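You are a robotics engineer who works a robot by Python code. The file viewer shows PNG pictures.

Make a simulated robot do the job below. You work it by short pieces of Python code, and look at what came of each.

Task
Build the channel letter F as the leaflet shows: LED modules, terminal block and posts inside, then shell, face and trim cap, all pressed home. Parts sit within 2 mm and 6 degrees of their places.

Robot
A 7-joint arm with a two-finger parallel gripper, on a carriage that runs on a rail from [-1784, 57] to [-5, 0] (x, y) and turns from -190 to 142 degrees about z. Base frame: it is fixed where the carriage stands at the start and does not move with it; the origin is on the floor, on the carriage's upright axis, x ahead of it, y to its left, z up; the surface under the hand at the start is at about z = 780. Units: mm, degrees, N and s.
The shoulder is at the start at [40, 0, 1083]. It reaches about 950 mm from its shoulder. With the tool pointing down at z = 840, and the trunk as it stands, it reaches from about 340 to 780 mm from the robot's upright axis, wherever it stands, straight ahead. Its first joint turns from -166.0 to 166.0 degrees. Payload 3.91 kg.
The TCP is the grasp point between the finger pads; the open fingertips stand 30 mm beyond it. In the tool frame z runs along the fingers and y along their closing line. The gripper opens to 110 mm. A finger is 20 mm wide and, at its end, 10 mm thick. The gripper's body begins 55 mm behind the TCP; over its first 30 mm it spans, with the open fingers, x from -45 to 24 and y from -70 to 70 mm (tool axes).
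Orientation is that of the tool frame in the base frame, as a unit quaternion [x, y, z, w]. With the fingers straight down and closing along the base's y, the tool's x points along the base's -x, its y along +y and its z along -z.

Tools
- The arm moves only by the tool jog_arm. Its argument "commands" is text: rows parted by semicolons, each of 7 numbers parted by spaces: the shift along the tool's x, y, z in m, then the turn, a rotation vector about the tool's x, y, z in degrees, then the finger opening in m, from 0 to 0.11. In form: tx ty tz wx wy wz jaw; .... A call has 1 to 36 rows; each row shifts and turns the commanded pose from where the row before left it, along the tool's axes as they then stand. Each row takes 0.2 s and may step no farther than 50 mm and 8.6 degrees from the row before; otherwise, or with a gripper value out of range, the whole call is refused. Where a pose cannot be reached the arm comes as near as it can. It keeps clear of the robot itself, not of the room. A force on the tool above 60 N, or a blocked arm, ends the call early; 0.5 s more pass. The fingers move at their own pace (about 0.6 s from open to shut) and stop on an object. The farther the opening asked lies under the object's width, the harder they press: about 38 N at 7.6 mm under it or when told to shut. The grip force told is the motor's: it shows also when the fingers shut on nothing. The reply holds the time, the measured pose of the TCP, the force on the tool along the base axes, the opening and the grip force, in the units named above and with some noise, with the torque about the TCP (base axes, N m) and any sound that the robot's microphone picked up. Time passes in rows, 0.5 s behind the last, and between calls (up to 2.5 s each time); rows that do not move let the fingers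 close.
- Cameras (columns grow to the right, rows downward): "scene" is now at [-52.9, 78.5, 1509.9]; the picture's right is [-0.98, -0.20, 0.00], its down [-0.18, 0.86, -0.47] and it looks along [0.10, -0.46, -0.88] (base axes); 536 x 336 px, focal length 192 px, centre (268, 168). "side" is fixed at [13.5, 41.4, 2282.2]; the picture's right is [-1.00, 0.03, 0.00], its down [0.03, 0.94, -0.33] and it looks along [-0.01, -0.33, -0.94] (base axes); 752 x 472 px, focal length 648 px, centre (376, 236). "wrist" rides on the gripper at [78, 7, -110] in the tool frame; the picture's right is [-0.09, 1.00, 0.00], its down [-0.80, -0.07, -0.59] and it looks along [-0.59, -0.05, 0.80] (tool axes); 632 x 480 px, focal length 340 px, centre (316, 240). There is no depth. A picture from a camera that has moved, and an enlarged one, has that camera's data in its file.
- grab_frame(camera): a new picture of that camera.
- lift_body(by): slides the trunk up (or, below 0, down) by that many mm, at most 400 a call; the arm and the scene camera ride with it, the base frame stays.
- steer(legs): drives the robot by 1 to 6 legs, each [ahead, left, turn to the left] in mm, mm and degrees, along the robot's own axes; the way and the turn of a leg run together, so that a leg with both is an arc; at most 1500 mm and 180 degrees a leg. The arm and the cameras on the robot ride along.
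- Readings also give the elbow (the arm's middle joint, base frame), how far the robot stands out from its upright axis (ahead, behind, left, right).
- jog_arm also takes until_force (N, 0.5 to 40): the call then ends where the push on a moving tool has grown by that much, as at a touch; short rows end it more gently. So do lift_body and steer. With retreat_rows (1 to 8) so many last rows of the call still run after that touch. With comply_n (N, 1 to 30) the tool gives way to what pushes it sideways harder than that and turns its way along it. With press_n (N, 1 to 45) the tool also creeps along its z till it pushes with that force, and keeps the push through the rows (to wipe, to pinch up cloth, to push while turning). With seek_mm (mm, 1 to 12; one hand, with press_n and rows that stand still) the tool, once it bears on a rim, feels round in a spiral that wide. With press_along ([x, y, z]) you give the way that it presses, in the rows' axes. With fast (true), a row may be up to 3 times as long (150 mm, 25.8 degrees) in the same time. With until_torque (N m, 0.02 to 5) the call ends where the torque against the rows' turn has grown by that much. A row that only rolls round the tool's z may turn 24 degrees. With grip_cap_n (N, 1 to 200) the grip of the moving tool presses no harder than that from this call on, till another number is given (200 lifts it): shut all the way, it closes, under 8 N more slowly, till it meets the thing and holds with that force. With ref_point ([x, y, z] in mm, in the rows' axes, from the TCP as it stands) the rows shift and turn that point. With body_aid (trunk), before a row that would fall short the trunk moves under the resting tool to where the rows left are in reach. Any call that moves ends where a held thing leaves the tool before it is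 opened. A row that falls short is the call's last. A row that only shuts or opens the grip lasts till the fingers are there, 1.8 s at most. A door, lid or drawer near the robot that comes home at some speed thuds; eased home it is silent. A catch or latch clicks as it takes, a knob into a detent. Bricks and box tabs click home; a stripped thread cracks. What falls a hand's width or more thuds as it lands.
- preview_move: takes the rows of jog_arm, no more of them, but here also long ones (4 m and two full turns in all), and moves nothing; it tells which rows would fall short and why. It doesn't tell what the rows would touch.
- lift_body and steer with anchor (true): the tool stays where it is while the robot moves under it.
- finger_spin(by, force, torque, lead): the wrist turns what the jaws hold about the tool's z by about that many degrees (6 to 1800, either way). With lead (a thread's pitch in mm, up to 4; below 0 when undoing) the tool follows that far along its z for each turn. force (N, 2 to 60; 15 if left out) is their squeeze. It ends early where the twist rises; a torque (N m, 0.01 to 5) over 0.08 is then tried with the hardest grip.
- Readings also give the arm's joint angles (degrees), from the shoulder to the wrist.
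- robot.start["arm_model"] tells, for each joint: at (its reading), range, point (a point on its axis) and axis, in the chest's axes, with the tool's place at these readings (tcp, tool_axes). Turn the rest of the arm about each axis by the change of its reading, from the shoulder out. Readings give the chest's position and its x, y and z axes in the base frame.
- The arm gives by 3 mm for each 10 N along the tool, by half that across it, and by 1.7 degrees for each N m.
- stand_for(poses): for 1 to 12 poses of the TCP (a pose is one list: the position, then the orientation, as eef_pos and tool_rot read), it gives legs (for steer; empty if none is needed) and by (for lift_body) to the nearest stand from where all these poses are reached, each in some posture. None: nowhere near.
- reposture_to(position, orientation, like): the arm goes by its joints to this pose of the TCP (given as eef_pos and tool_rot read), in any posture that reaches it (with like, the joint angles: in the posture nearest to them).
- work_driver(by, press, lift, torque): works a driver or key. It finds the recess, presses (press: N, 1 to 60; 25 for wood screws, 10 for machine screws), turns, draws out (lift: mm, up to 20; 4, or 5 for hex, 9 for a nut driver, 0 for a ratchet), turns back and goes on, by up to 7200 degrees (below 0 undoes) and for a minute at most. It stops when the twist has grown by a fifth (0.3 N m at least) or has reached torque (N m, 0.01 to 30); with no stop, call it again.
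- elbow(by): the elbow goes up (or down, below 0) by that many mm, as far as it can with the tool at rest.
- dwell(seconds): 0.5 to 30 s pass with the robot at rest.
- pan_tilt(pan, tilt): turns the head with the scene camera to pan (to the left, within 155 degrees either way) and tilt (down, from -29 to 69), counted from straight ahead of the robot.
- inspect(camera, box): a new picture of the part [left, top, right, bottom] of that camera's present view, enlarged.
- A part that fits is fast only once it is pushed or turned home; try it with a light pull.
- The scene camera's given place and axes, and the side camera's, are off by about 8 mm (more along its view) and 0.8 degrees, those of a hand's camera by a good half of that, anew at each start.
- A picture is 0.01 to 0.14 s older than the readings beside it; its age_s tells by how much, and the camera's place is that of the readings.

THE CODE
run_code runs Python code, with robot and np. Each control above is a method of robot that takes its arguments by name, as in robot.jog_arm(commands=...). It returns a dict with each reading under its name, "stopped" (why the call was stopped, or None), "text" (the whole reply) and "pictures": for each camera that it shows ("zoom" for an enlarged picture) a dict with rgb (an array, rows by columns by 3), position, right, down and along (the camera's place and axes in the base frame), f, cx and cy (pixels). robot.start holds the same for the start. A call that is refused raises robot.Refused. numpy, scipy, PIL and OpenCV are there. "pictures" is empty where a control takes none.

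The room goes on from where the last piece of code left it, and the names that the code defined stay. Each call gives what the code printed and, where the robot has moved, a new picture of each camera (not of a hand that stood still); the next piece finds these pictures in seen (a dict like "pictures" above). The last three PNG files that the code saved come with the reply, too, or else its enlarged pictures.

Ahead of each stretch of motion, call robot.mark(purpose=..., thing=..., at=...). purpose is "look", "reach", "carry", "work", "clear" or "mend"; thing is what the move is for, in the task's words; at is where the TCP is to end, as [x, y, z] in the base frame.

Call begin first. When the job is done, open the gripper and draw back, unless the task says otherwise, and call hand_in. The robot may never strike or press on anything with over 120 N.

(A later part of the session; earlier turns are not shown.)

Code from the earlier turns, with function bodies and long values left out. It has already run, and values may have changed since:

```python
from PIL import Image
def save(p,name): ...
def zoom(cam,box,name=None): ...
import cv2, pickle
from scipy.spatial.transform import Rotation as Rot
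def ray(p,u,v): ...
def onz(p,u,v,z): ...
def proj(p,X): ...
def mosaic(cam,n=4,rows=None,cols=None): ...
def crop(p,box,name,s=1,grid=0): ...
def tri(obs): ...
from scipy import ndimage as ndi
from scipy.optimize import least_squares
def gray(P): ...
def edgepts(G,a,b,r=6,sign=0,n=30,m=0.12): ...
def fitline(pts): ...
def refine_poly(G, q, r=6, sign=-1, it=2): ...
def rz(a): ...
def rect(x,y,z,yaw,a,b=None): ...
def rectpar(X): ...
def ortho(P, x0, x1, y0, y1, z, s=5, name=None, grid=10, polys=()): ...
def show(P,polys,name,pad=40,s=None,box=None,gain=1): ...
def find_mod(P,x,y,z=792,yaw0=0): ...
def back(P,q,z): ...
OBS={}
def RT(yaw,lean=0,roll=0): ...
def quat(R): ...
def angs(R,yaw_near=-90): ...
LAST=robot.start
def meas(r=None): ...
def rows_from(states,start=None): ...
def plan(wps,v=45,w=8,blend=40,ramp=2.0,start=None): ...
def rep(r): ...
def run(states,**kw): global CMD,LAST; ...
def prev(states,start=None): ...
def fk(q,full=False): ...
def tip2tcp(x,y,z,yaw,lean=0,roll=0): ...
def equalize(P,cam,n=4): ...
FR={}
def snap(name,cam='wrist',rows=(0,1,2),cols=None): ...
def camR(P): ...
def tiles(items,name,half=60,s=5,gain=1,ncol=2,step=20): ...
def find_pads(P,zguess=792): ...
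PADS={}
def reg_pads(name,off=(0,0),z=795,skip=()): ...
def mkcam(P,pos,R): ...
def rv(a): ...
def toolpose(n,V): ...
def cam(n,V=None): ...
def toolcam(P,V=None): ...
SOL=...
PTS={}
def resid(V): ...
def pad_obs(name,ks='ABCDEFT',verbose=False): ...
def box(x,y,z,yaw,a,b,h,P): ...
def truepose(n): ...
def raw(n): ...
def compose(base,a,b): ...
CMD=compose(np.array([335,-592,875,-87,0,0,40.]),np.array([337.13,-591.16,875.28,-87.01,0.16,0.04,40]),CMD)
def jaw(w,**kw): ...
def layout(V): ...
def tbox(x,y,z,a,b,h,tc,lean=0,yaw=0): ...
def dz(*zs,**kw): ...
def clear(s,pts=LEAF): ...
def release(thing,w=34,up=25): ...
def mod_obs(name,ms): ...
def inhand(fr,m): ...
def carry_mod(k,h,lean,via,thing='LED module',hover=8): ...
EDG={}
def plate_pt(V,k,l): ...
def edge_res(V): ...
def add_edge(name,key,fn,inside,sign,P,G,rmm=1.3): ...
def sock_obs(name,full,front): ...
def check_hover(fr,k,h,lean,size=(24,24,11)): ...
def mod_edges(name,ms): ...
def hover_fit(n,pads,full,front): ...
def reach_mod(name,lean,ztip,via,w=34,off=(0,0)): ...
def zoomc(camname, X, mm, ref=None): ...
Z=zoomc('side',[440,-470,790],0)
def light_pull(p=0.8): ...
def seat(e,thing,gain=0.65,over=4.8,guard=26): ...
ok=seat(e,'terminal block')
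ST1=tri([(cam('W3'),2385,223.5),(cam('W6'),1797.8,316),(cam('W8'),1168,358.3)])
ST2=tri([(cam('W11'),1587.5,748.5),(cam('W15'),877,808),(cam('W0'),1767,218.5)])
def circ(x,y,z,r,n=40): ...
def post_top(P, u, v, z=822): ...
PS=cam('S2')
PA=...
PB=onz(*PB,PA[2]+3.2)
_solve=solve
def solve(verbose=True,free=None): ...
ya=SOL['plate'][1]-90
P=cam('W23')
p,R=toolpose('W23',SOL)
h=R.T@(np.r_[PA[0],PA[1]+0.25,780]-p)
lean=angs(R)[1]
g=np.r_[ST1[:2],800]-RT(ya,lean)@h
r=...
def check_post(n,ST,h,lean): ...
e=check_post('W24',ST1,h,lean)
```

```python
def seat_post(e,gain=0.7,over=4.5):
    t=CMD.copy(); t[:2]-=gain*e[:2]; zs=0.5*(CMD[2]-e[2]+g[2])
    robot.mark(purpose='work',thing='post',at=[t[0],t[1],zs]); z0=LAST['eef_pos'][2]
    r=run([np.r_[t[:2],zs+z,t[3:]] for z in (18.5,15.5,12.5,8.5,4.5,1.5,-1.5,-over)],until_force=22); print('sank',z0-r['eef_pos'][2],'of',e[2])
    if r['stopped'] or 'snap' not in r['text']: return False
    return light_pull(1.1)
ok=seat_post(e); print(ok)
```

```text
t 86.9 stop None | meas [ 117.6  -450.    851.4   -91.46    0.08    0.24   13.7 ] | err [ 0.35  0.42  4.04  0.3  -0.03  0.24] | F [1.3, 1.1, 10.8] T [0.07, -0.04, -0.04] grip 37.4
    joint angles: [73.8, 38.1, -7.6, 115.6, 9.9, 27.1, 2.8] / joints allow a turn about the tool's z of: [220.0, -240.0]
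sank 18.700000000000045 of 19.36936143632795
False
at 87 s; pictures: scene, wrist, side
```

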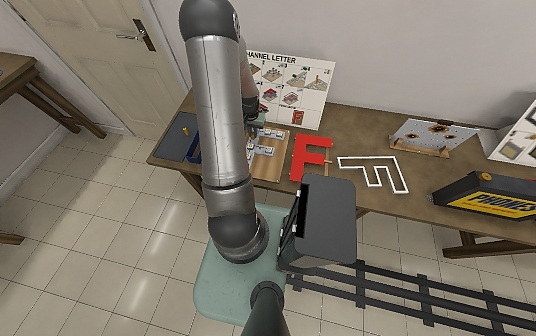

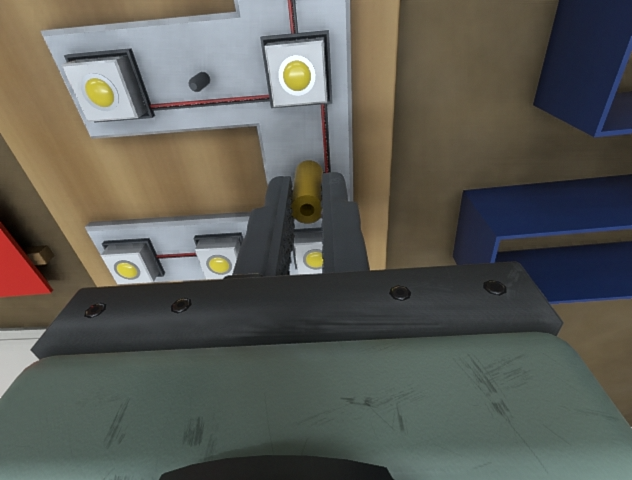

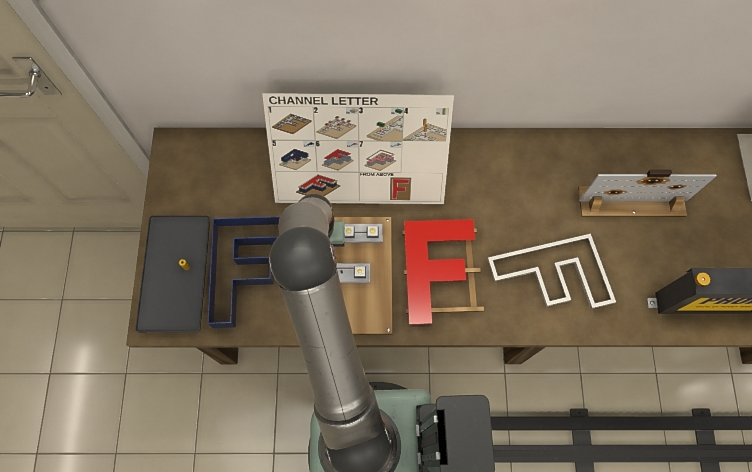

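```python
W25=snap('W25',rows=(0,1,2)); SOL['fW25']=np.zeros(6); sock_obs('W25','DE','B'); solve(['fW25'],free=['fW25']); e=check_post('W25',ST1,h,lean)
r=dz(-2,-4.5)
```

```text
W25 edges D1+1 0.90 | D0+1 0.12 | D0-1 0.04 | D1-1 0.87 | E1+1 0.89 | E0+1 -0.06 | E1-1 0.86 | B1+1 0.76 | B0+1 0.03 | B0-1 -0.03
rms 0.5868705267479951
fW25 [ 0.08 -0.78  0.3   0.04 -0.01 -0.  ] +- [0.05 0.05 0.1  0.05 0.06 0.02]
post bottom - stud foot [ 0.14  0.43 -0.02] pose-cmd [ 0.24 -0.1   3.66  0.32 -0.08  0.26]
t 87.5 stop None | meas [ 117.6  -450.    851.4   -91.46    0.08    0.08   13.6 ] | err [ 0.35  0.42  8.54  0.3  -0.02  0.08] | F [-0.8, 2.3, 22.4] T [0.16, 0.02, 0.05] grip 37.8
    joint angles: [73.9, 38.2, -7.6, 115.4, 10.0, 27.2, 2.7] / joints allow a turn about the tool's z of: [220.0, -240.0]
at 88 s; pictures: scene, wrist, side, a.png
```

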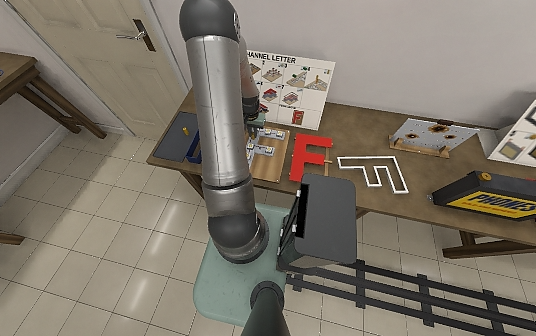

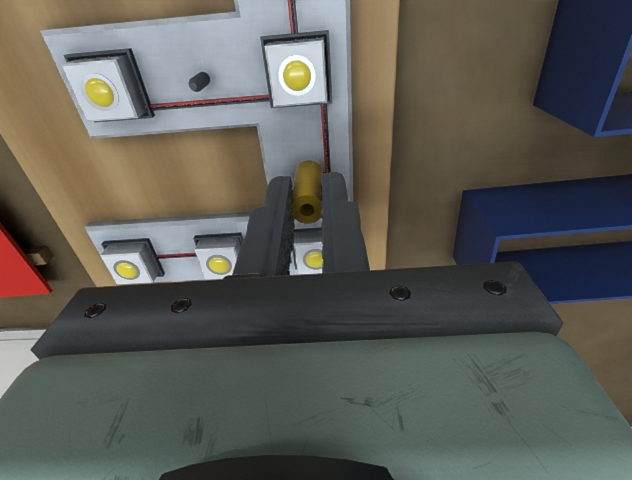

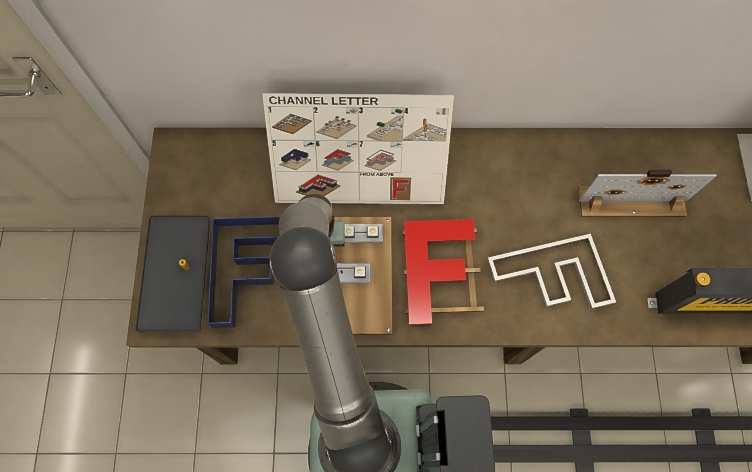

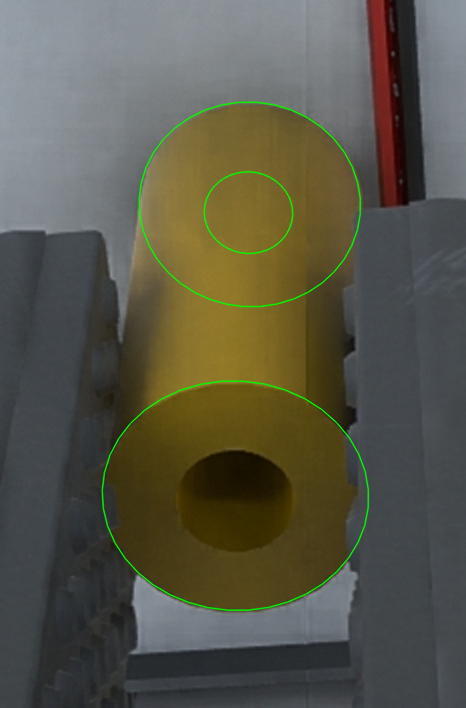

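```python
d=851.4+1.5-CMD[2]; r=dz(d*0.7,d,d,d)
```

```text
t 88.4 stop None | meas [ 117.4  -449.7   852.    -91.54   -0.      0.32   13.6 ] | err [ 0.15  0.72 -0.9   0.22 -0.11  0.32] | F [-0.5, -3.0, -1.4] T [-0.09, 0.02, -0.01] grip 38.1
    mean force: [-0.19, -2.0, -0.57] / joint angles: [73.8, 37.8, -7.7, 115.9, 9.9, 27.0, 2.8] / joints allow a turn about the tool's z of: [210.0, -240.0]
at 88 s; pictures: scene, wrist, side
```

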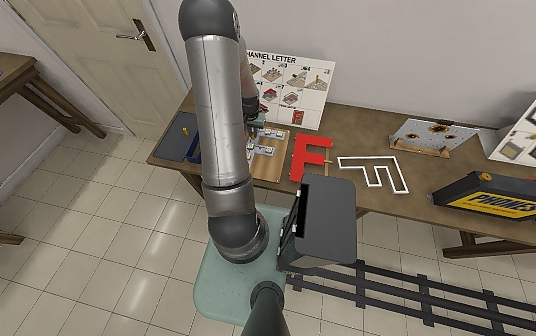

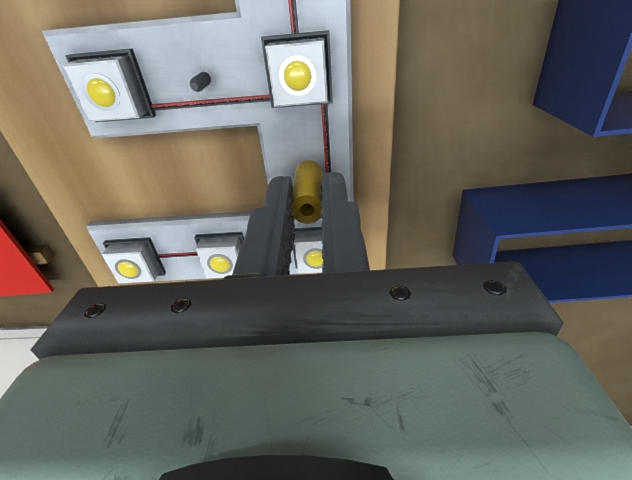

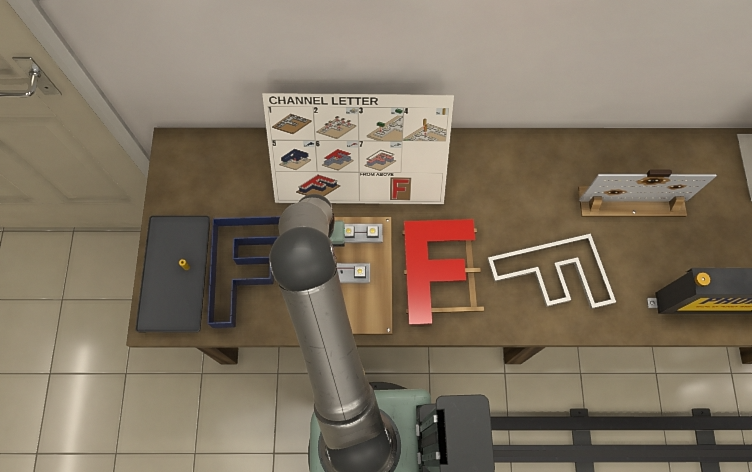

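```python
robot.mark(purpose='work',thing='post',at=[117.2,-450.6,851.2])
t=CMD.copy(); t[1]-=0.2
r=run([np.r_[t[:2],z,t[3:]] for z in (857,854,850.5,846,841.5,837)],until_force=40)
```

```text
t 90.0 stop None | meas [ 117.3  -451.2   847.7   -91.38   -0.24    0.08   13.8 ] | err [ 0.05 -0.58 10.7   0.38 -0.35  0.08] | F [-0.9, 1.8, 29.7] T [0.02, -0.02, 0.09] grip 37.6
    joint angles: [74.1, 38.5, -7.4, 115.6, 10.2, 26.4, 2.3] / joints allow a turn about the tool's z of: [220.0, -240.0]
at 90 s; pictures: scene, wrist, side
```

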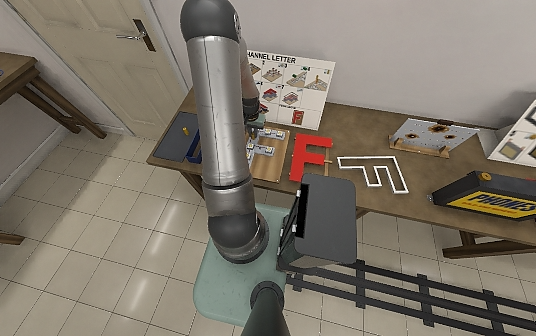

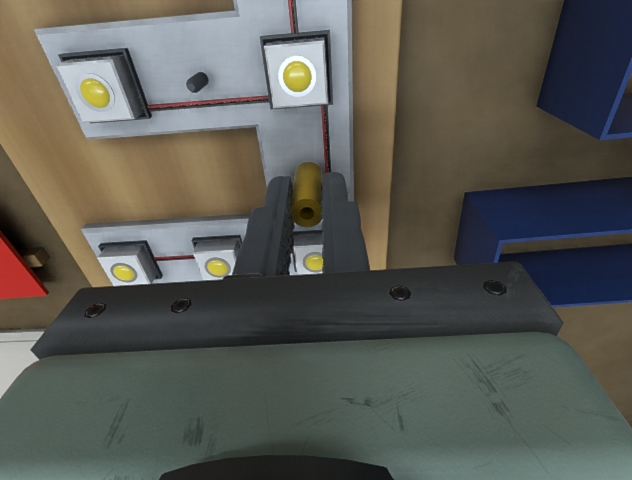

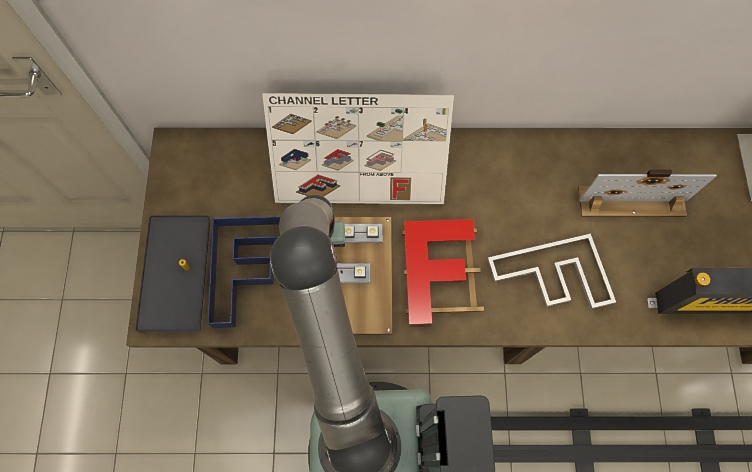

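```python
print(seen['wrist']['position'])
robot.mark(purpose='clear',thing='post',at=[CMD[0],CMD[1],880])
s=CMD.copy(); s[2]=846.5; s2=s.copy(); s2[6]=27
r=run([s,s2,s2+[0,0,12,0,0,0,0],s2+[0,0,32,0,0,0,0]])
gB=np.array([PB[0],PB[1]-0.5,836])
robot.mark(purpose='reach',thing='post',at=list(gB))
r=run(plan([[CMD[0]+15,CMD[1],898,ya,0,0,27],[gB[0],gB[1],898,ya,0,0,27],[*gB,ya,0,0,27]],blend=[15,28],ramp=3))
W26=snap('W26',rows=(0,1,2)); SOL['fW26']=np.zeros(6); P=cam('W26')
show(P,[proj(P,circ(*PB,7.5)),proj(P,circ(*PB[:2],783.2,7.5))],'a.png',s=1.5,pad=100)
Z=zoomc('side',[80,-450,810],0); show(Z,[proj(Z,circ(*ST1[:2],838.4,7.5)),proj(Z,circ(*ST1[:2],800,7.5))],'b.png',s=3,pad=40)
```

```text
[ 125.8 -372.1  955.8]
t 91.5 stop None | meas [ 116.3  -449.8   876.7   -91.54   -0.      0.16   27.3 ] | err [-0.95  0.82 -1.8   0.22 -0.11  0.16] | F [0.7, -0.4, -0.8] T [0.04, 0.04, 0.01] grip 0.1
    joint angles: [74.3, 34.4, -7.1, 116.0, 7.8, 30.2, 4.7] / joints allow a turn about the tool's z of: [210.0, -240.0]
t 94.4 stop None | meas [ 447.3  -428.8   835.7   -91.62    0.16    0.16   27.3 ] | err [-1.06 -0.72 -0.3   0.14  0.16  0.16] | F [0.3, 0.1, -0.5] T [0.03, 0.0, -0.01] grip 0.1
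    joint angles: [41.7, 52.7, -7.1, 85.8, 8.4, 42.2, 39.4] / joints allow a turn about the tool's z of: [160.0, -260.0]
at 94 s; pictures: scene, wrist, side, a.png, b.png
```

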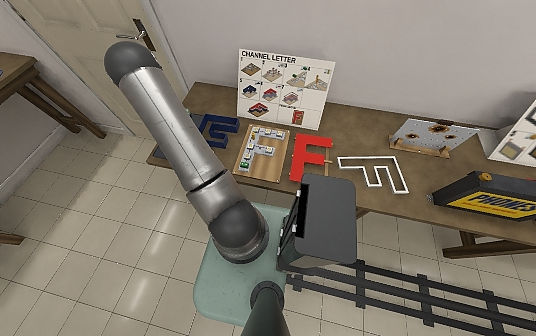

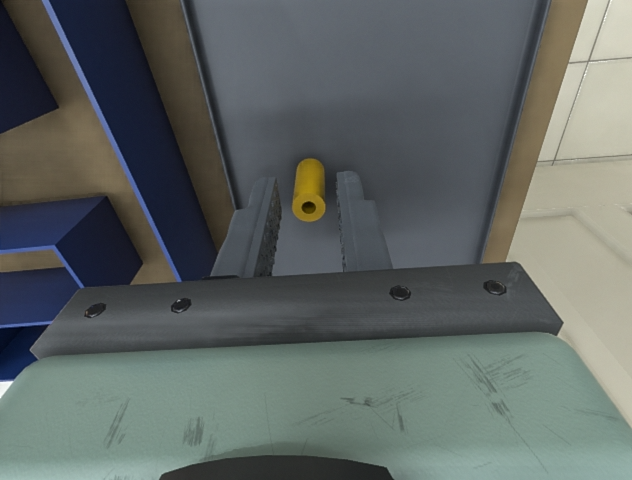

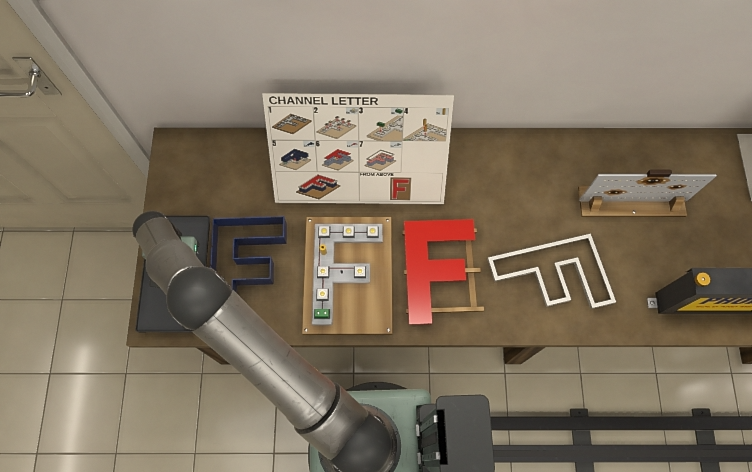

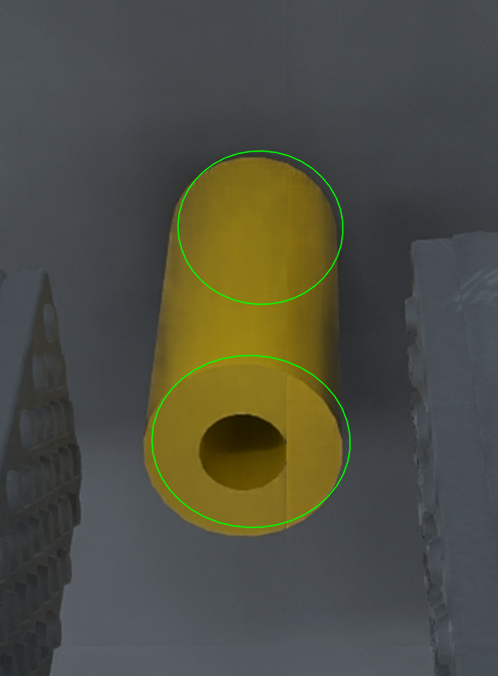

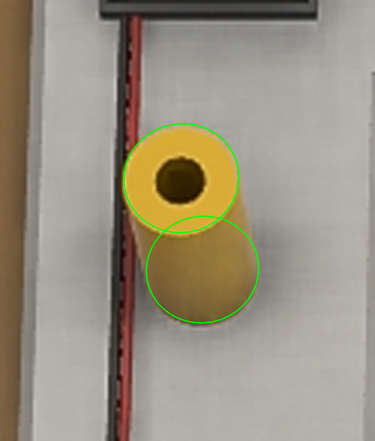

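```python
S3=snap('S3','side',rows=(1,2),cols=(1,2,3))
p,R=toolpose('W26',SOL); h=R.T@(np.r_[PB[0],PB[1]-0.6,783.5]-p); lean=angs(R)[1]; print(h,lean); h[1]=0
r=jaw(0); assert 11<r['opening']<16
g=np.r_[ST2[:2],800]-RT(ya,lean)@h
robot.mark(purpose='carry',thing='post',at=list(g))
r=run(plan([[CMD[0],CMD[1],912,ya,lean,0,0],[g[0],g[1],912,ya,lean,0,0],[g[0],g[1],g[2]+22,ya,lean,0,0]],blend=[25,22],ramp=3))
W27=snap('W27',rows=(0,1,2)); SOL['fW27']=np.zeros(6); sock_obs('W27','F','DE'); solve(['fW27'],free=['fW27'])
e=check_post('W27',ST2,h,lean)
```

```text
[ 0.63  1.5  52.59] 0.10719803254082254
t 94.9 stop None | meas [ 447.3  -428.8   835.8   -91.62    0.16    0.16   13.2 ] | err [-1.06 -0.72 -0.2   0.14  0.16  0.16] | F [-0.9, -0.6, 0.0] T [-0.01, 0.01, -0.03] grip 38.0
    mean force: [-0.04, 0.13, -0.09] / joint angles: [41.7, 52.7, -7.1, 85.8, 8.4, 42.2, 39.4] / joints allow a turn about the tool's z of: [160.0, -260.0]
t 98.2 stop None | meas [  75.   -398.9   872.9   -91.62    0.16    0.16   13.1 ] | err [ 0.27 -0.21 -1.69  0.14  0.05  0.16] | F [0.6, 0.3, 0.4] T [0.04, 0.03, -0.01] grip 38.3
    joint angles: [77.0, 30.5, -9.0, 126.5, 10.9, 23.9, -3.1] / joints allow a turn about the tool's z of: [220.0, -230.0]
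W27 edges F1+1 0.14 | F0+1 -0.68 | F0-1 -0.62 | F1-1 0.06 | D1+1 0.02 | D0+1 -0.71 | D0-1 -0.64 | E1+1 0.05 | E0+1 -0.49 | E0-1 -0.43
rms 0.5822377643823166
fW27 [-0.55 -0.12 -0.38 -0.    0.03  0.  ] +- [0.09 0.09 0.07 0.07 0.06 0.02]
post bottom - stud foot [ 0.28 -0.23 19.72] pose-cmd [ 0.45 -0.17 -2.28  0.17 -0.07  0.18]
at 98 s; pictures: scene, wrist, side, a.png
```

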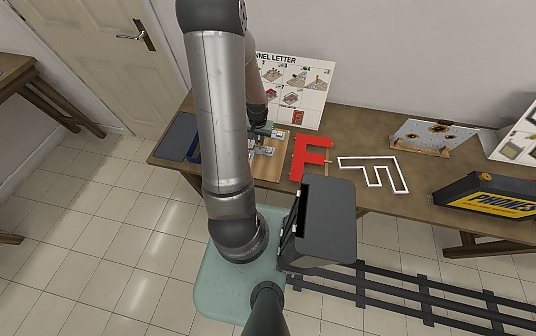

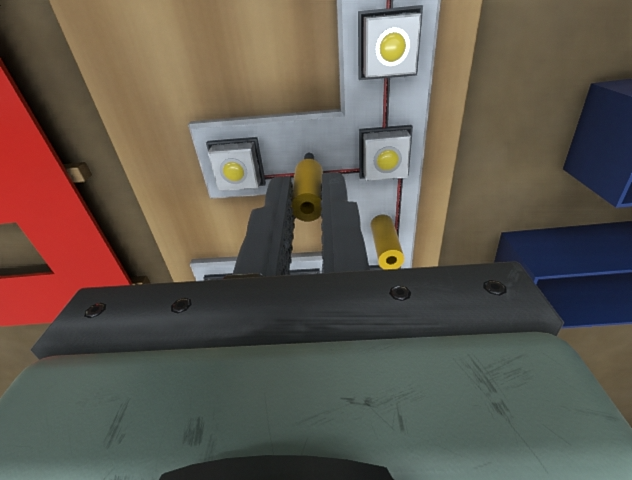

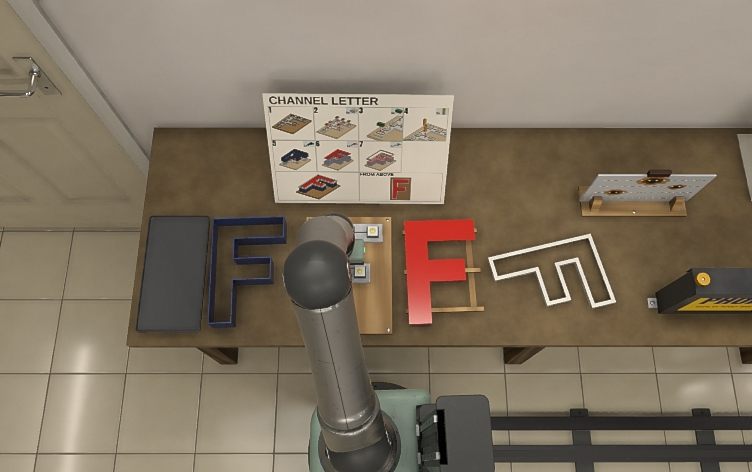

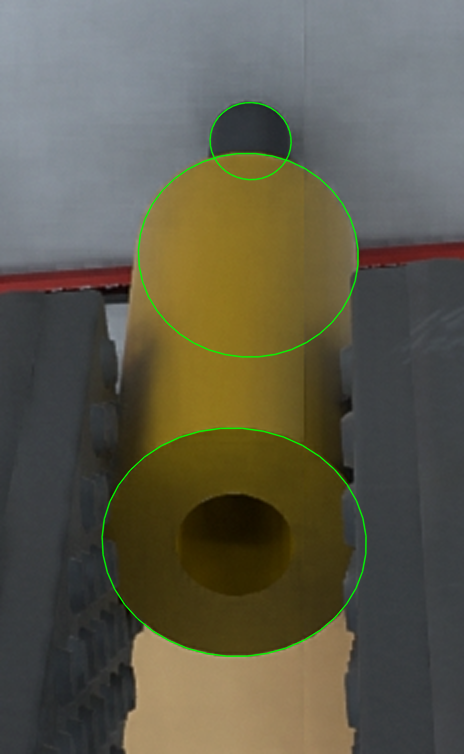

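```python
ok=seat_post(e,over=6); print(ok)
W28=snap('W28',rows=(0,1,2)); SOL['fW28']=np.zeros(6); sock_obs('W28','F','DE'); solve(['fW28'],free=['fW28'])
e=check_post('W28',ST2,h,lean)
```

```text
t 100.0 stop None | meas [  76.2  -398.9   851.5   -91.46   -0.08    0.08   13.1 ] | err [ 1.67 -0.37  3.77  0.3  -0.19  0.08] | F [1.6, 0.0, 15.2] T [0.08, -0.12, 0.05] grip 38.4
    joint angles: [78.3, 33.4, -7.7, 126.5, 11.9, 20.8, -4.2] / joints allow a turn about the tool's z of: [230.0, -240.0]
sank 21.399999999999977 of 19.715980203618642
False
W28 edges F1+1 0.16 | F0+1 0.07 | F0-1 -0.09 | F1-1 0.32 | D1+1 0.46 | D0+1 0.11 | D0-1 -0.04 | E1+1 0.54 | E0+1 -0.35 | E0-1 -0.49
rms 0.5815138669617298
fW28 [-0.13 -0.13  0.93 -0.01  0.    0.06] +- [0.06 0.07 0.06 0.07 0.06 0.02]
post bottom - stud foot [ 0.32  0.21 -0.16] pose-cmd [ 0.6   0.21  4.7   0.27 -0.18  0.08]
at 100 s; pictures: scene, wrist, side, a.png
```

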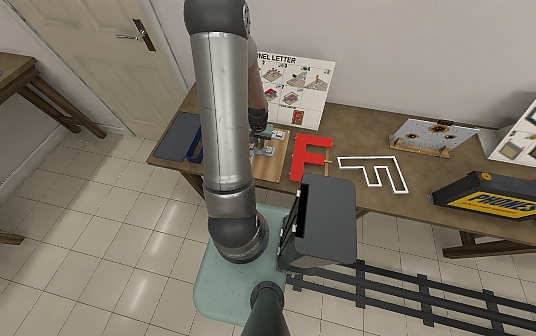

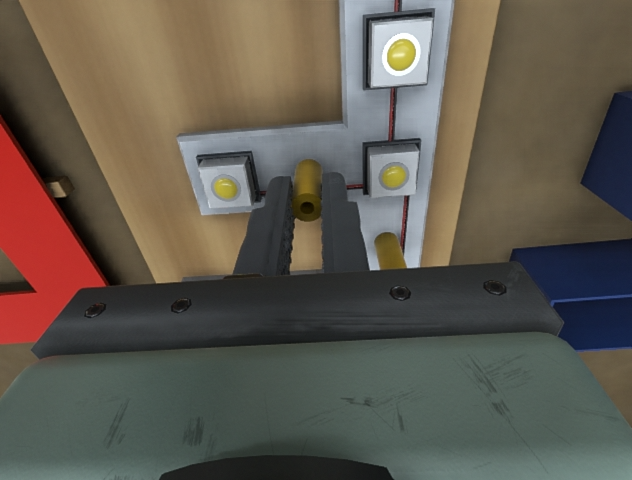

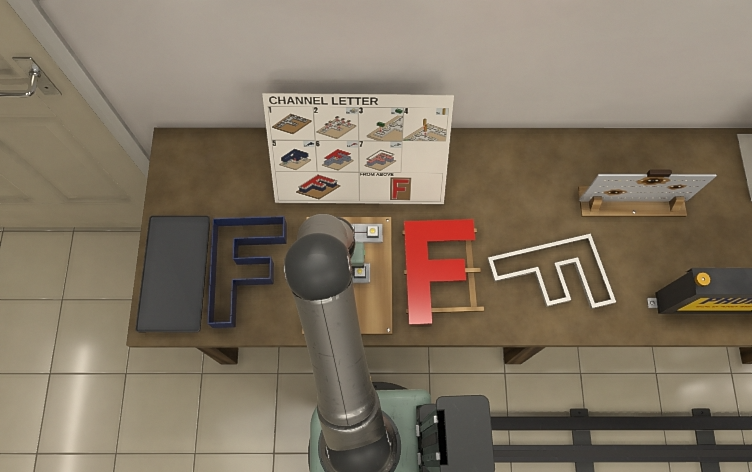

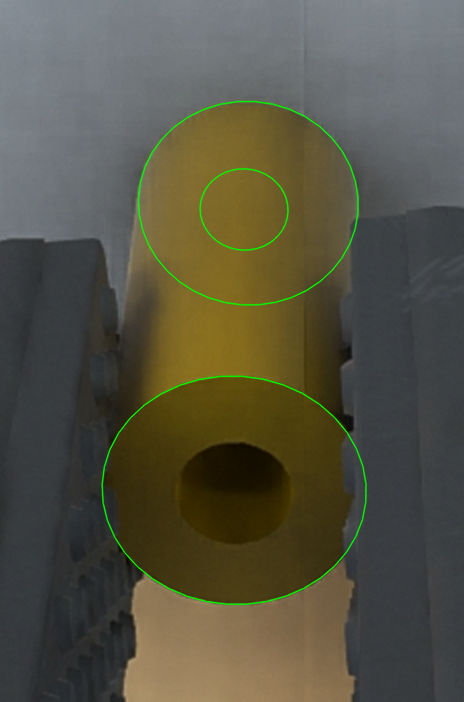

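```python
def Fpoly(d,off=0):
    w,xt,xm,ym,yb=d; a=w/2+off
    return np.array([[a,-a],[a,yb+off],[-a,yb+off],[-a,ym+a],[xm-off,ym+a],[xm-off,ym-a],[-a,ym-a],[-a,a],[xt-off,a],[xt-off,-a]],float)
def Fsamples(d,off,z,N):
    Q=Fpoly(d,off); X=[];Nn=[];T=[];I=[]
    for i in range(10):
        a,b=Q[i],Q[(i+1)%10]; t=(b-a)/np.linalg.norm(b-a); k=(np.arange(N[i])+1)/(N[i]+1)
        X.append(np.c_[a+k[:,None]*(b-a),np.full(N[i],z)]); Nn.append(np.tile([t[1],-t[0],0],(N[i],1))); T.append(np.tile([*t,0],(N[i],1))); I+= [i]*N[i]
    return np.vstack(X),np.vstack(Nn),np.vstack(T),np.array(I)
NS=[60,12,24,21,12,21,11,28,12,40]
def handmask(P,uv):
    if P.get('cam')!='wrist': return np.ones(len(uv),bool)
    ok=uv[:,1]<1140-(uv[:,0]-330)*0.06-10
    tc=toolcam(P); w=P['meas'][6]/2
    for sy in(-1,1):
        c=np.array([[x,sy*y,z] for x in(-11,11) for y,z in((w-1.2,31),(w+11.5,31),(w+16,15),(w+16,-55),(w-1.2,-55))])
        hull=cv2.convexHull(proj(tc,c).astype(np.float32)); ok&=np.array([cv2.pointPolygonTest(hull,(float(u),float(v)),False)<0 for u,v in uv])
    return ok
def chan(P,kind):
    im=P['rgb'].astype(np.float32)
    G={'b':lambda:np.log(im[...,2]+10),'g':lambda:np.log(im.mean(2)+10),'blue':lambda:np.log((im[...,2]+10)/(im[...,0]+10)),'red':lambda:(im[...,0]-im[...,1])/(im[...,0]+im[...,1]+20)*2,'grey':lambda:np.log((im[...,2]+10)/(im[...,0]+10)),'gr':lambda:np.log(im[...,1]+30)}[kind]()
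    return cv2.GaussianBlur(G,(0,0),0.9)
def fit_model(views,model,x0,rs=(2.5,1.2,0.7),prior=None,thr=0.02,verbose=True):
    # views: list of (P,G); model(x,P)->(X,N,T,sign) in world; sign=+1: image value rises outward (along N)
    x=np.array(x0,float)
    for rmm in rs:
        M=[]
        for P,G in views:
            X,N,T,sg=model(x,P); uv=proj(P,X); dep=(X-P['position'])@P['along']; H,Wd=G.shape
            ok=(dep>30)&(uv[:,0]>30)&(uv[:,1]>30)&(uv[:,0]<Wd-30)&(uv[:,1]<H-30)&(sg!=0)
            ok[ok]=handmask(P,uv[ok])&P['rgb'][np.minimum(uv[ok,1].astype(int)+25,H-1),uv[ok,0].astype(int)].any(1)
            t=proj(P,X+T*0.5)-uv; t/=np.linalg.norm(t,axis=1)[:,None]; n=np.c_[t[:,1],-t[:,0]]; n*=np.sign(((proj(P,X+N*0.5)-uv)*n).sum(1))[:,None]
            idx=[];pts=[]
            for i in np.where(ok)[0]:
                rp=max(rmm*P['f']/dep[i],1.5); s=np.arange(-rp-1,rp+1.01,0.25)
                pr=np.mean([ndi.map_coordinates(G,[uv[i,1]+t[i,1]*o+n[i,1]*s,uv[i,0]+t[i,0]*o+n[i,0]*s],order=1,mode='nearest') for o in(-2,-1,0,1,2)],0)
                g_=ndi.gaussian_filter1d(pr,2,order=1,mode='nearest')*4*sg[i]; j=int(np.argmax(g_))
                if 3<j<len(s)-4 and g_[j]>thr:
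                    dd=(g_[j-1]-g_[j+1])/(2*(g_[j-1]-2*g_[j]+g_[j+1])-1e-12); idx.append(i); pts.append(uv[i]+n[i]*(s[j]+dd*0.25))
            idx=np.array(idx,int); M.append((P,idx,np.array(pts).reshape(-1,2),n[idx],dep[idx]/P['f']))
        def res(x,split=False):
            o=[((proj(P,model(x,P)[0][idx])-pts)*n).sum(1)*sc/np.hypot(0.15,0.35*sc) for P,idx,pts,n,sc in M]
            return o if split else np.concatenate(o+[prior(x) if prior else np.zeros(0)])
        x=least_squares(res,x,loss='cauchy',f_scale=max(1,rmm)).x
    if verbose:
        print('fit',x)
        print('  ',' | '.join('%d/%d %.2f'%((np.abs(e)<2).sum(),len(e),np.median(np.abs(e))*0.15 if len(e) else 0) for e in res(x,True)))
    return x
def place(X,pose): return X@rz(pose[3]).T+pose[:3]
def shell_model(x,P):
    pose=x[:4]; d=x[4:9]; th=x[9]; Rm=rz(pose[3])
    a=Fsamples(d,0,0,NS); b=Fsamples(d,-th,0,NS)
    return place(np.vstack([a[0],b[0]]),pose),np.vstack([a[1],b[1]])@Rm.T,np.vstack([a[2],b[2]])@Rm.T,np.r_[-np.ones(len(a[0])),np.ones(len(b[0]))]
names=['W0','W1','W2','W8','W15','W18','W21','W24','W25','W27','S2']
VS=[(cam(n),chan(FR[n],'b')) for n in names]
x=fit_model(VS[-1:],shell_model,[353.5,-508,826,0.4,52.4,-143.5,-113,101.1,229,2],prior=lambda x:np.array([(x[2]-826)*30,(x[9]-2)*30]))
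show(cam('W24'),[proj(cam('W24'),place(np.c_[Fpoly(x[4:9]),np.zeros(10)],x[:4]))],'a.png',box=[1700,0,2528,1100])
```

```text
fit [ 354.37 -508.14  826.      0.22   53.76 -144.22 -114.12  101.3   229.46    2.4 ]
   482/482 0.02
at 100 s; pictures: a.png
```

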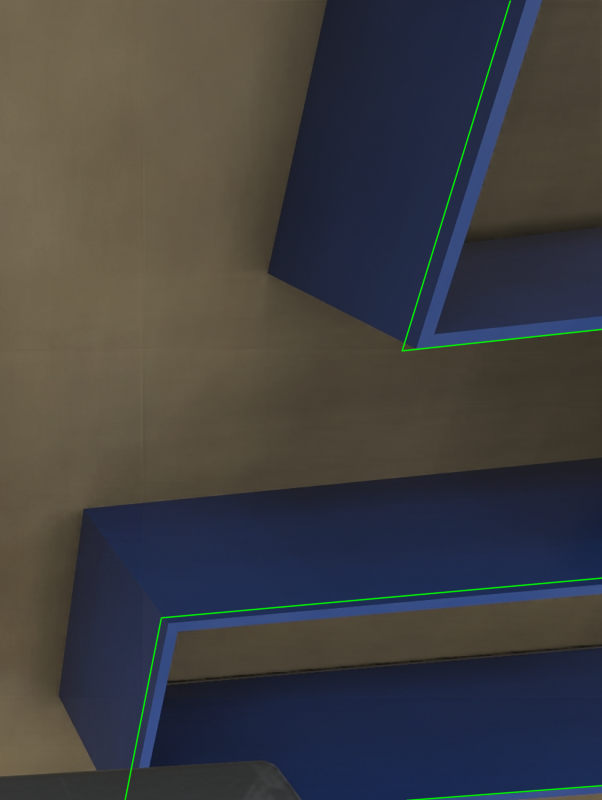

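```python
PS=cam('S2'); x[:3]=onz(PS,*proj(PS,x[:3]),830)
SH=fit_model(VS,shell_model,x,rs=(1.8,1.0,0.6))
def plate_model(x,P):
    pose=x[:4]; d=x[4:9]; Rm=rz(pose[3]); X,N,T,I=Fsamples(d,0,0,NS); X=place(X,pose); N=N@Rm.T
    X0=place(Fsamples(PL0[4:9],0,0,NS)[0],PL0[:4]); facing=((P['position']-X0)*(Fsamples(d,0,0,NS)[1]@rz(PL0[3]).T)).sum(1)>0
    X[facing,2]=x[9]; return X,N,T@Rm.T,-np.ones(len(X))
PL0=np.r_[SOL['sA'],798,SOL['plate'][1],SH[4]-6,SH[5]+3,SH[6]+3,SH[7],SH[8]-3,792]
VP=[(cam(n),chan(FR[n],'grey')) for n in ['W0','W3','W6','W8','W11','W15','W18','W21','W24','W27','S2']]
PL=fit_model(VP,plate_model,PL0,rs=(1.8,1.0,0.6))
P=cam('W21'); F3=lambda d,off,z,pose: place(np.c_[Fpoly(d,off),np.full(10,z)],pose)
show(P,[proj(P,F3(PL[4:9],0,0,PL[:4])),proj(P,F3(PL[4:9],0,PL[9]-PL[2],PL[:4])),proj(P,F3(PL[4:9],-2,800-PL[2],PL[:4]))],'a.png',box=[980,470,1460,720],s=2.5)
P=cam('W24'); show(P,[proj(P,F3(SH[4:9],0,0,SH[:4])),proj(P,F3(SH[4:9],0,780-SH[2],SH[:4]))],'b.png',box=[1700,0,2528,1100])
ortho(cam('S3'),-580,-50,-540,-250,800,s=2.7,name='c.png',grid=20)
```

```text
fit [ 353.43 -506.61  829.94    0.23   53.42 -143.74 -113.78  101.01  228.7     2.23]
   227/227 0.03 | 87/88 0.08 | 68/68 0.12 | 39/39 0.05 | 24/24 0.05 | 0/0 0.00 | 0/0 0.00 | 80/80 0.05 | 53/53 0.03 | 5/5 0.18 | 481/482 0.05
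fit [ 115.61 -500.32  797.46   -1.77   48.17 -141.17 -111.1   101.08  226.24  791.96]
   178/179 0.05 | 84/84 0.02 | 97/97 0.03 | 97/102 0.02 | 79/79 0.03 | 78/78 0.02 | 54/54 0.05 | 21/21 0.04 | 141/141 0.03 | 104/104 0.03 | 240/241 0.05
at 100 s; pictures: a.png, b.png, c.png
```

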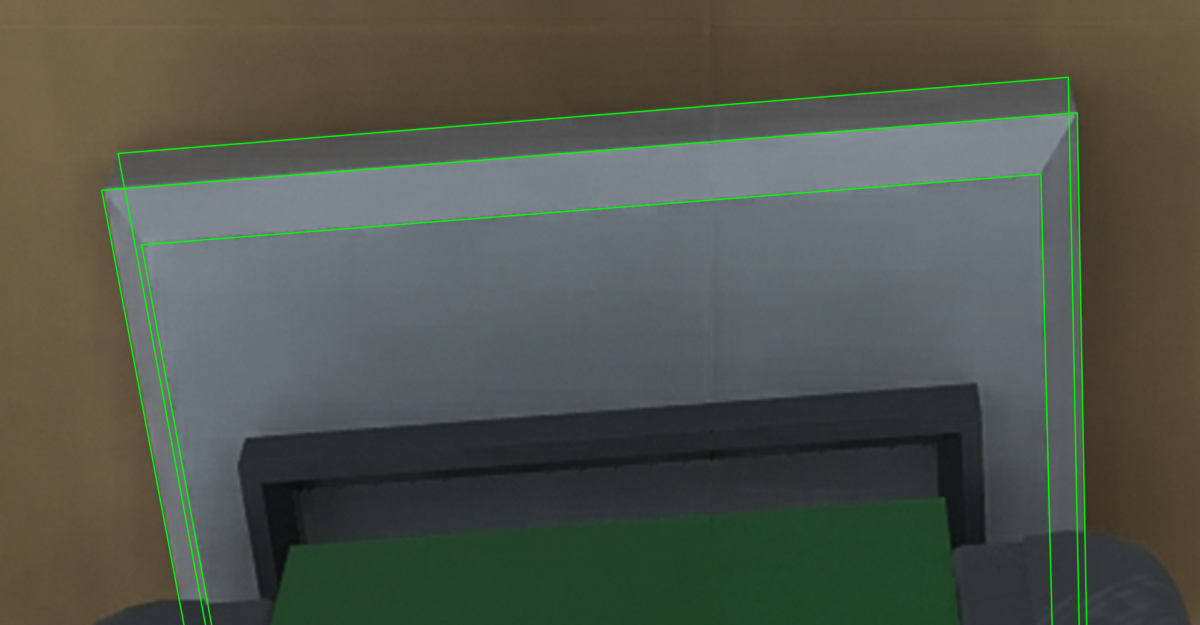

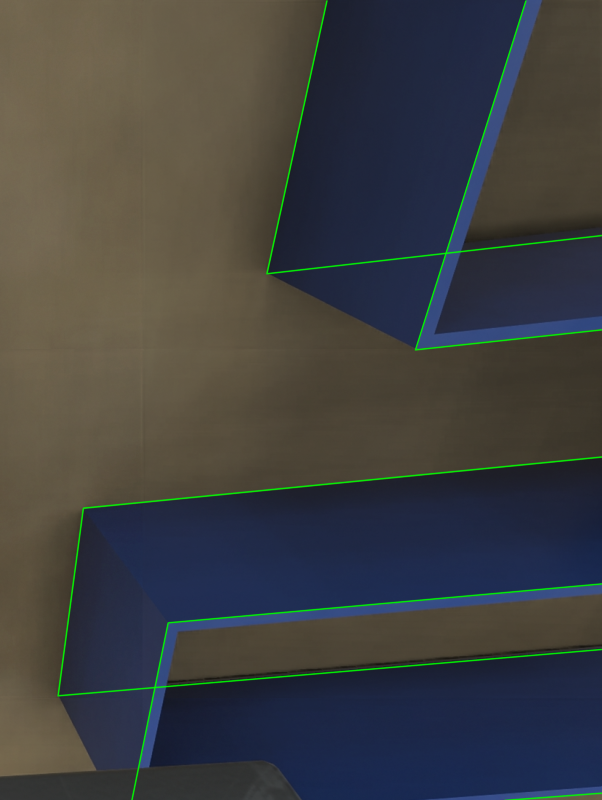

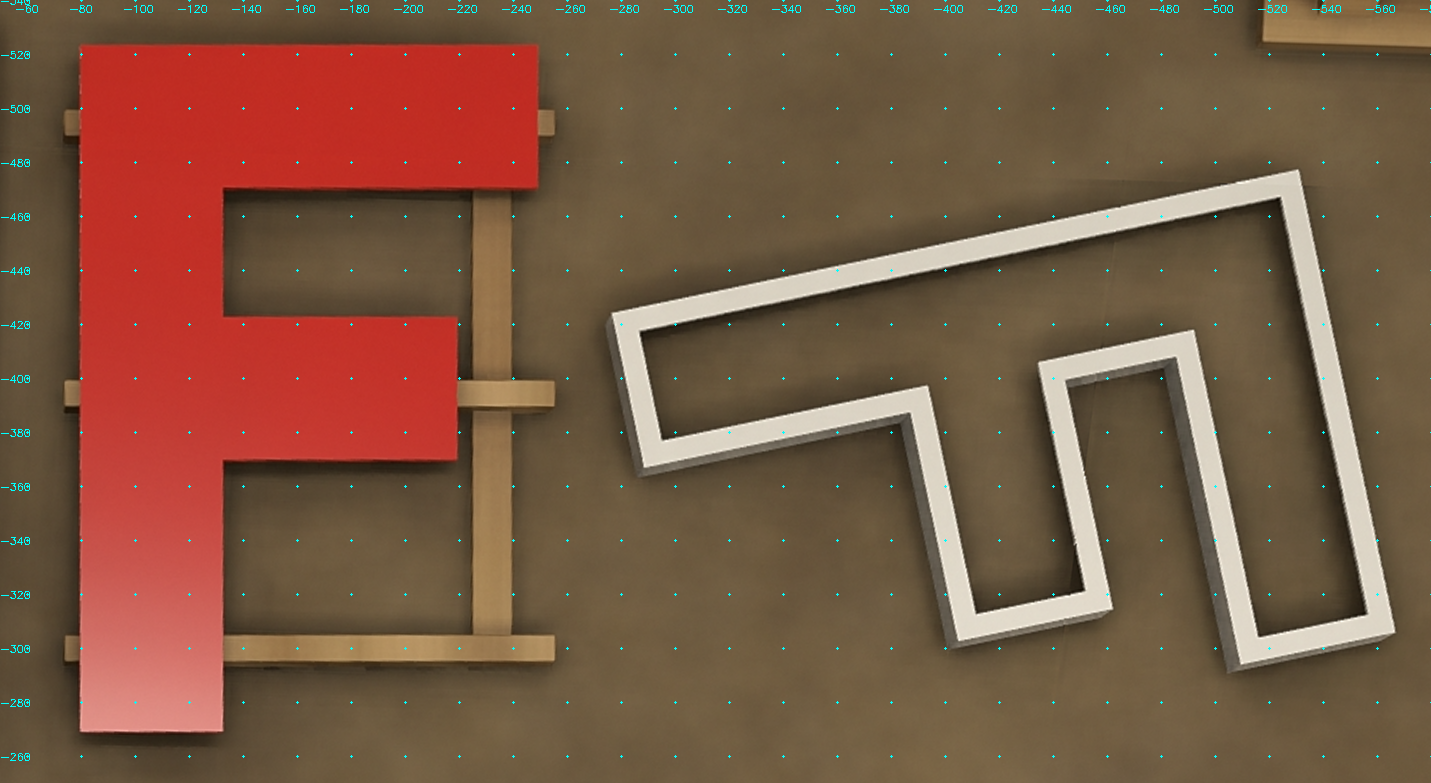

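```python
Q=Fpoly(SH[4:9]); L=np.linalg.norm(np.roll(Q,-1,0)-Q,axis=1); print('com',((Q+np.roll(Q,-1,0))/2*L[:,None]).sum(0)/L.sum())
robot.mark(purpose='clear',thing='post',at=[CMD[0],CMD[1],883])
s=CMD.copy(); s[2]=851; s2=s.copy(); s2[6]=30
r=run([s,s2,s2+[0,0,12,0,0,0,0],s2+[0,0,32,0,0,0,0]])
GL=np.array([-42,101.05,5.]); g=place(GL,SH[:4]); print(g)
robot.mark(purpose='reach',thing='shell',at=list(g))
st=plan([[CMD[0]+30,CMD[1],897,-80,0,0,38],[g[0],g[1],897,SH[3],0,0,66],[*g,SH[3],0,0,66]],blend=[25,22],ramp=3,w=8.4)
r=run(st)
W29=snap('W29',rows=(0,1,2)); SOL['fW29']=np.zeros(6); P=cam('W29')
show(P,[proj(P,F3(SH[4:9],0,0,SH[:4]))],'a.png',box=[0,0,2528,1200],s=0.5)
ims=[]; PS=cam('S0')
for k in 'ABCDEFT':
    Z=zoomc('side',np.r_[SOL['s'+k],810],0); c=proj(Z,np.r_[SOL['s'+k],807]); sz=(32,18,15) if k=='T' else (24,24,11)
    show(Z,[proj(Z,rect(*SOL['s'+k],800+sz[2],SOL['plate'][1],*sz[:2]))],'b.png',box=[c[0]-55,c[1]-50,c[0]+55,c[1]+50],s=3); ims.append(np.array(Image.open('b.png'))[:297,:327])
ims.append(ims[0]*0); Image.fromarray(np.vstack([np.hstack(ims[:4]),np.hstack(ims[4:])])).save('b.png')
```

```text
com [-42.    77.96]
t 101.5 stop None | meas [  73.3  -397.1   882.8   -91.46    0.      0.     30.3 ] | err [-1.23  1.43 -0.2   0.3  -0.11  0.  ] | F [0.2, -0.1, 0.2] T [0.02, -0.02, 0.03] grip 0.0
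    joint angles: [78.4, 28.7, -7.8, 126.9, 8.9, 24.9, -1.8] / joints allow a turn about the tool's z of: [220.0, -230.0]
[ 311.03 -405.72  834.94]
t 104.8 stop None | meas [ 310.8  -404.3   833.5     0.11    0.11   -0.11   64.4 ] | err [-0.23  1.42 -1.44 -0.11  0.11 -0.11] | F [0.1, 0.4, 0.0] T [0.03, 0.01, -0.04] grip 0.0
    joint angles: [65.0, 43.0, 11.0, 109.3, -15.3, 29.3, -43.5] / joints allow a turn about the tool's z of: [280.0, -170.0]
at 105 s; pictures: scene, wrist, side, a.png, b.png
```

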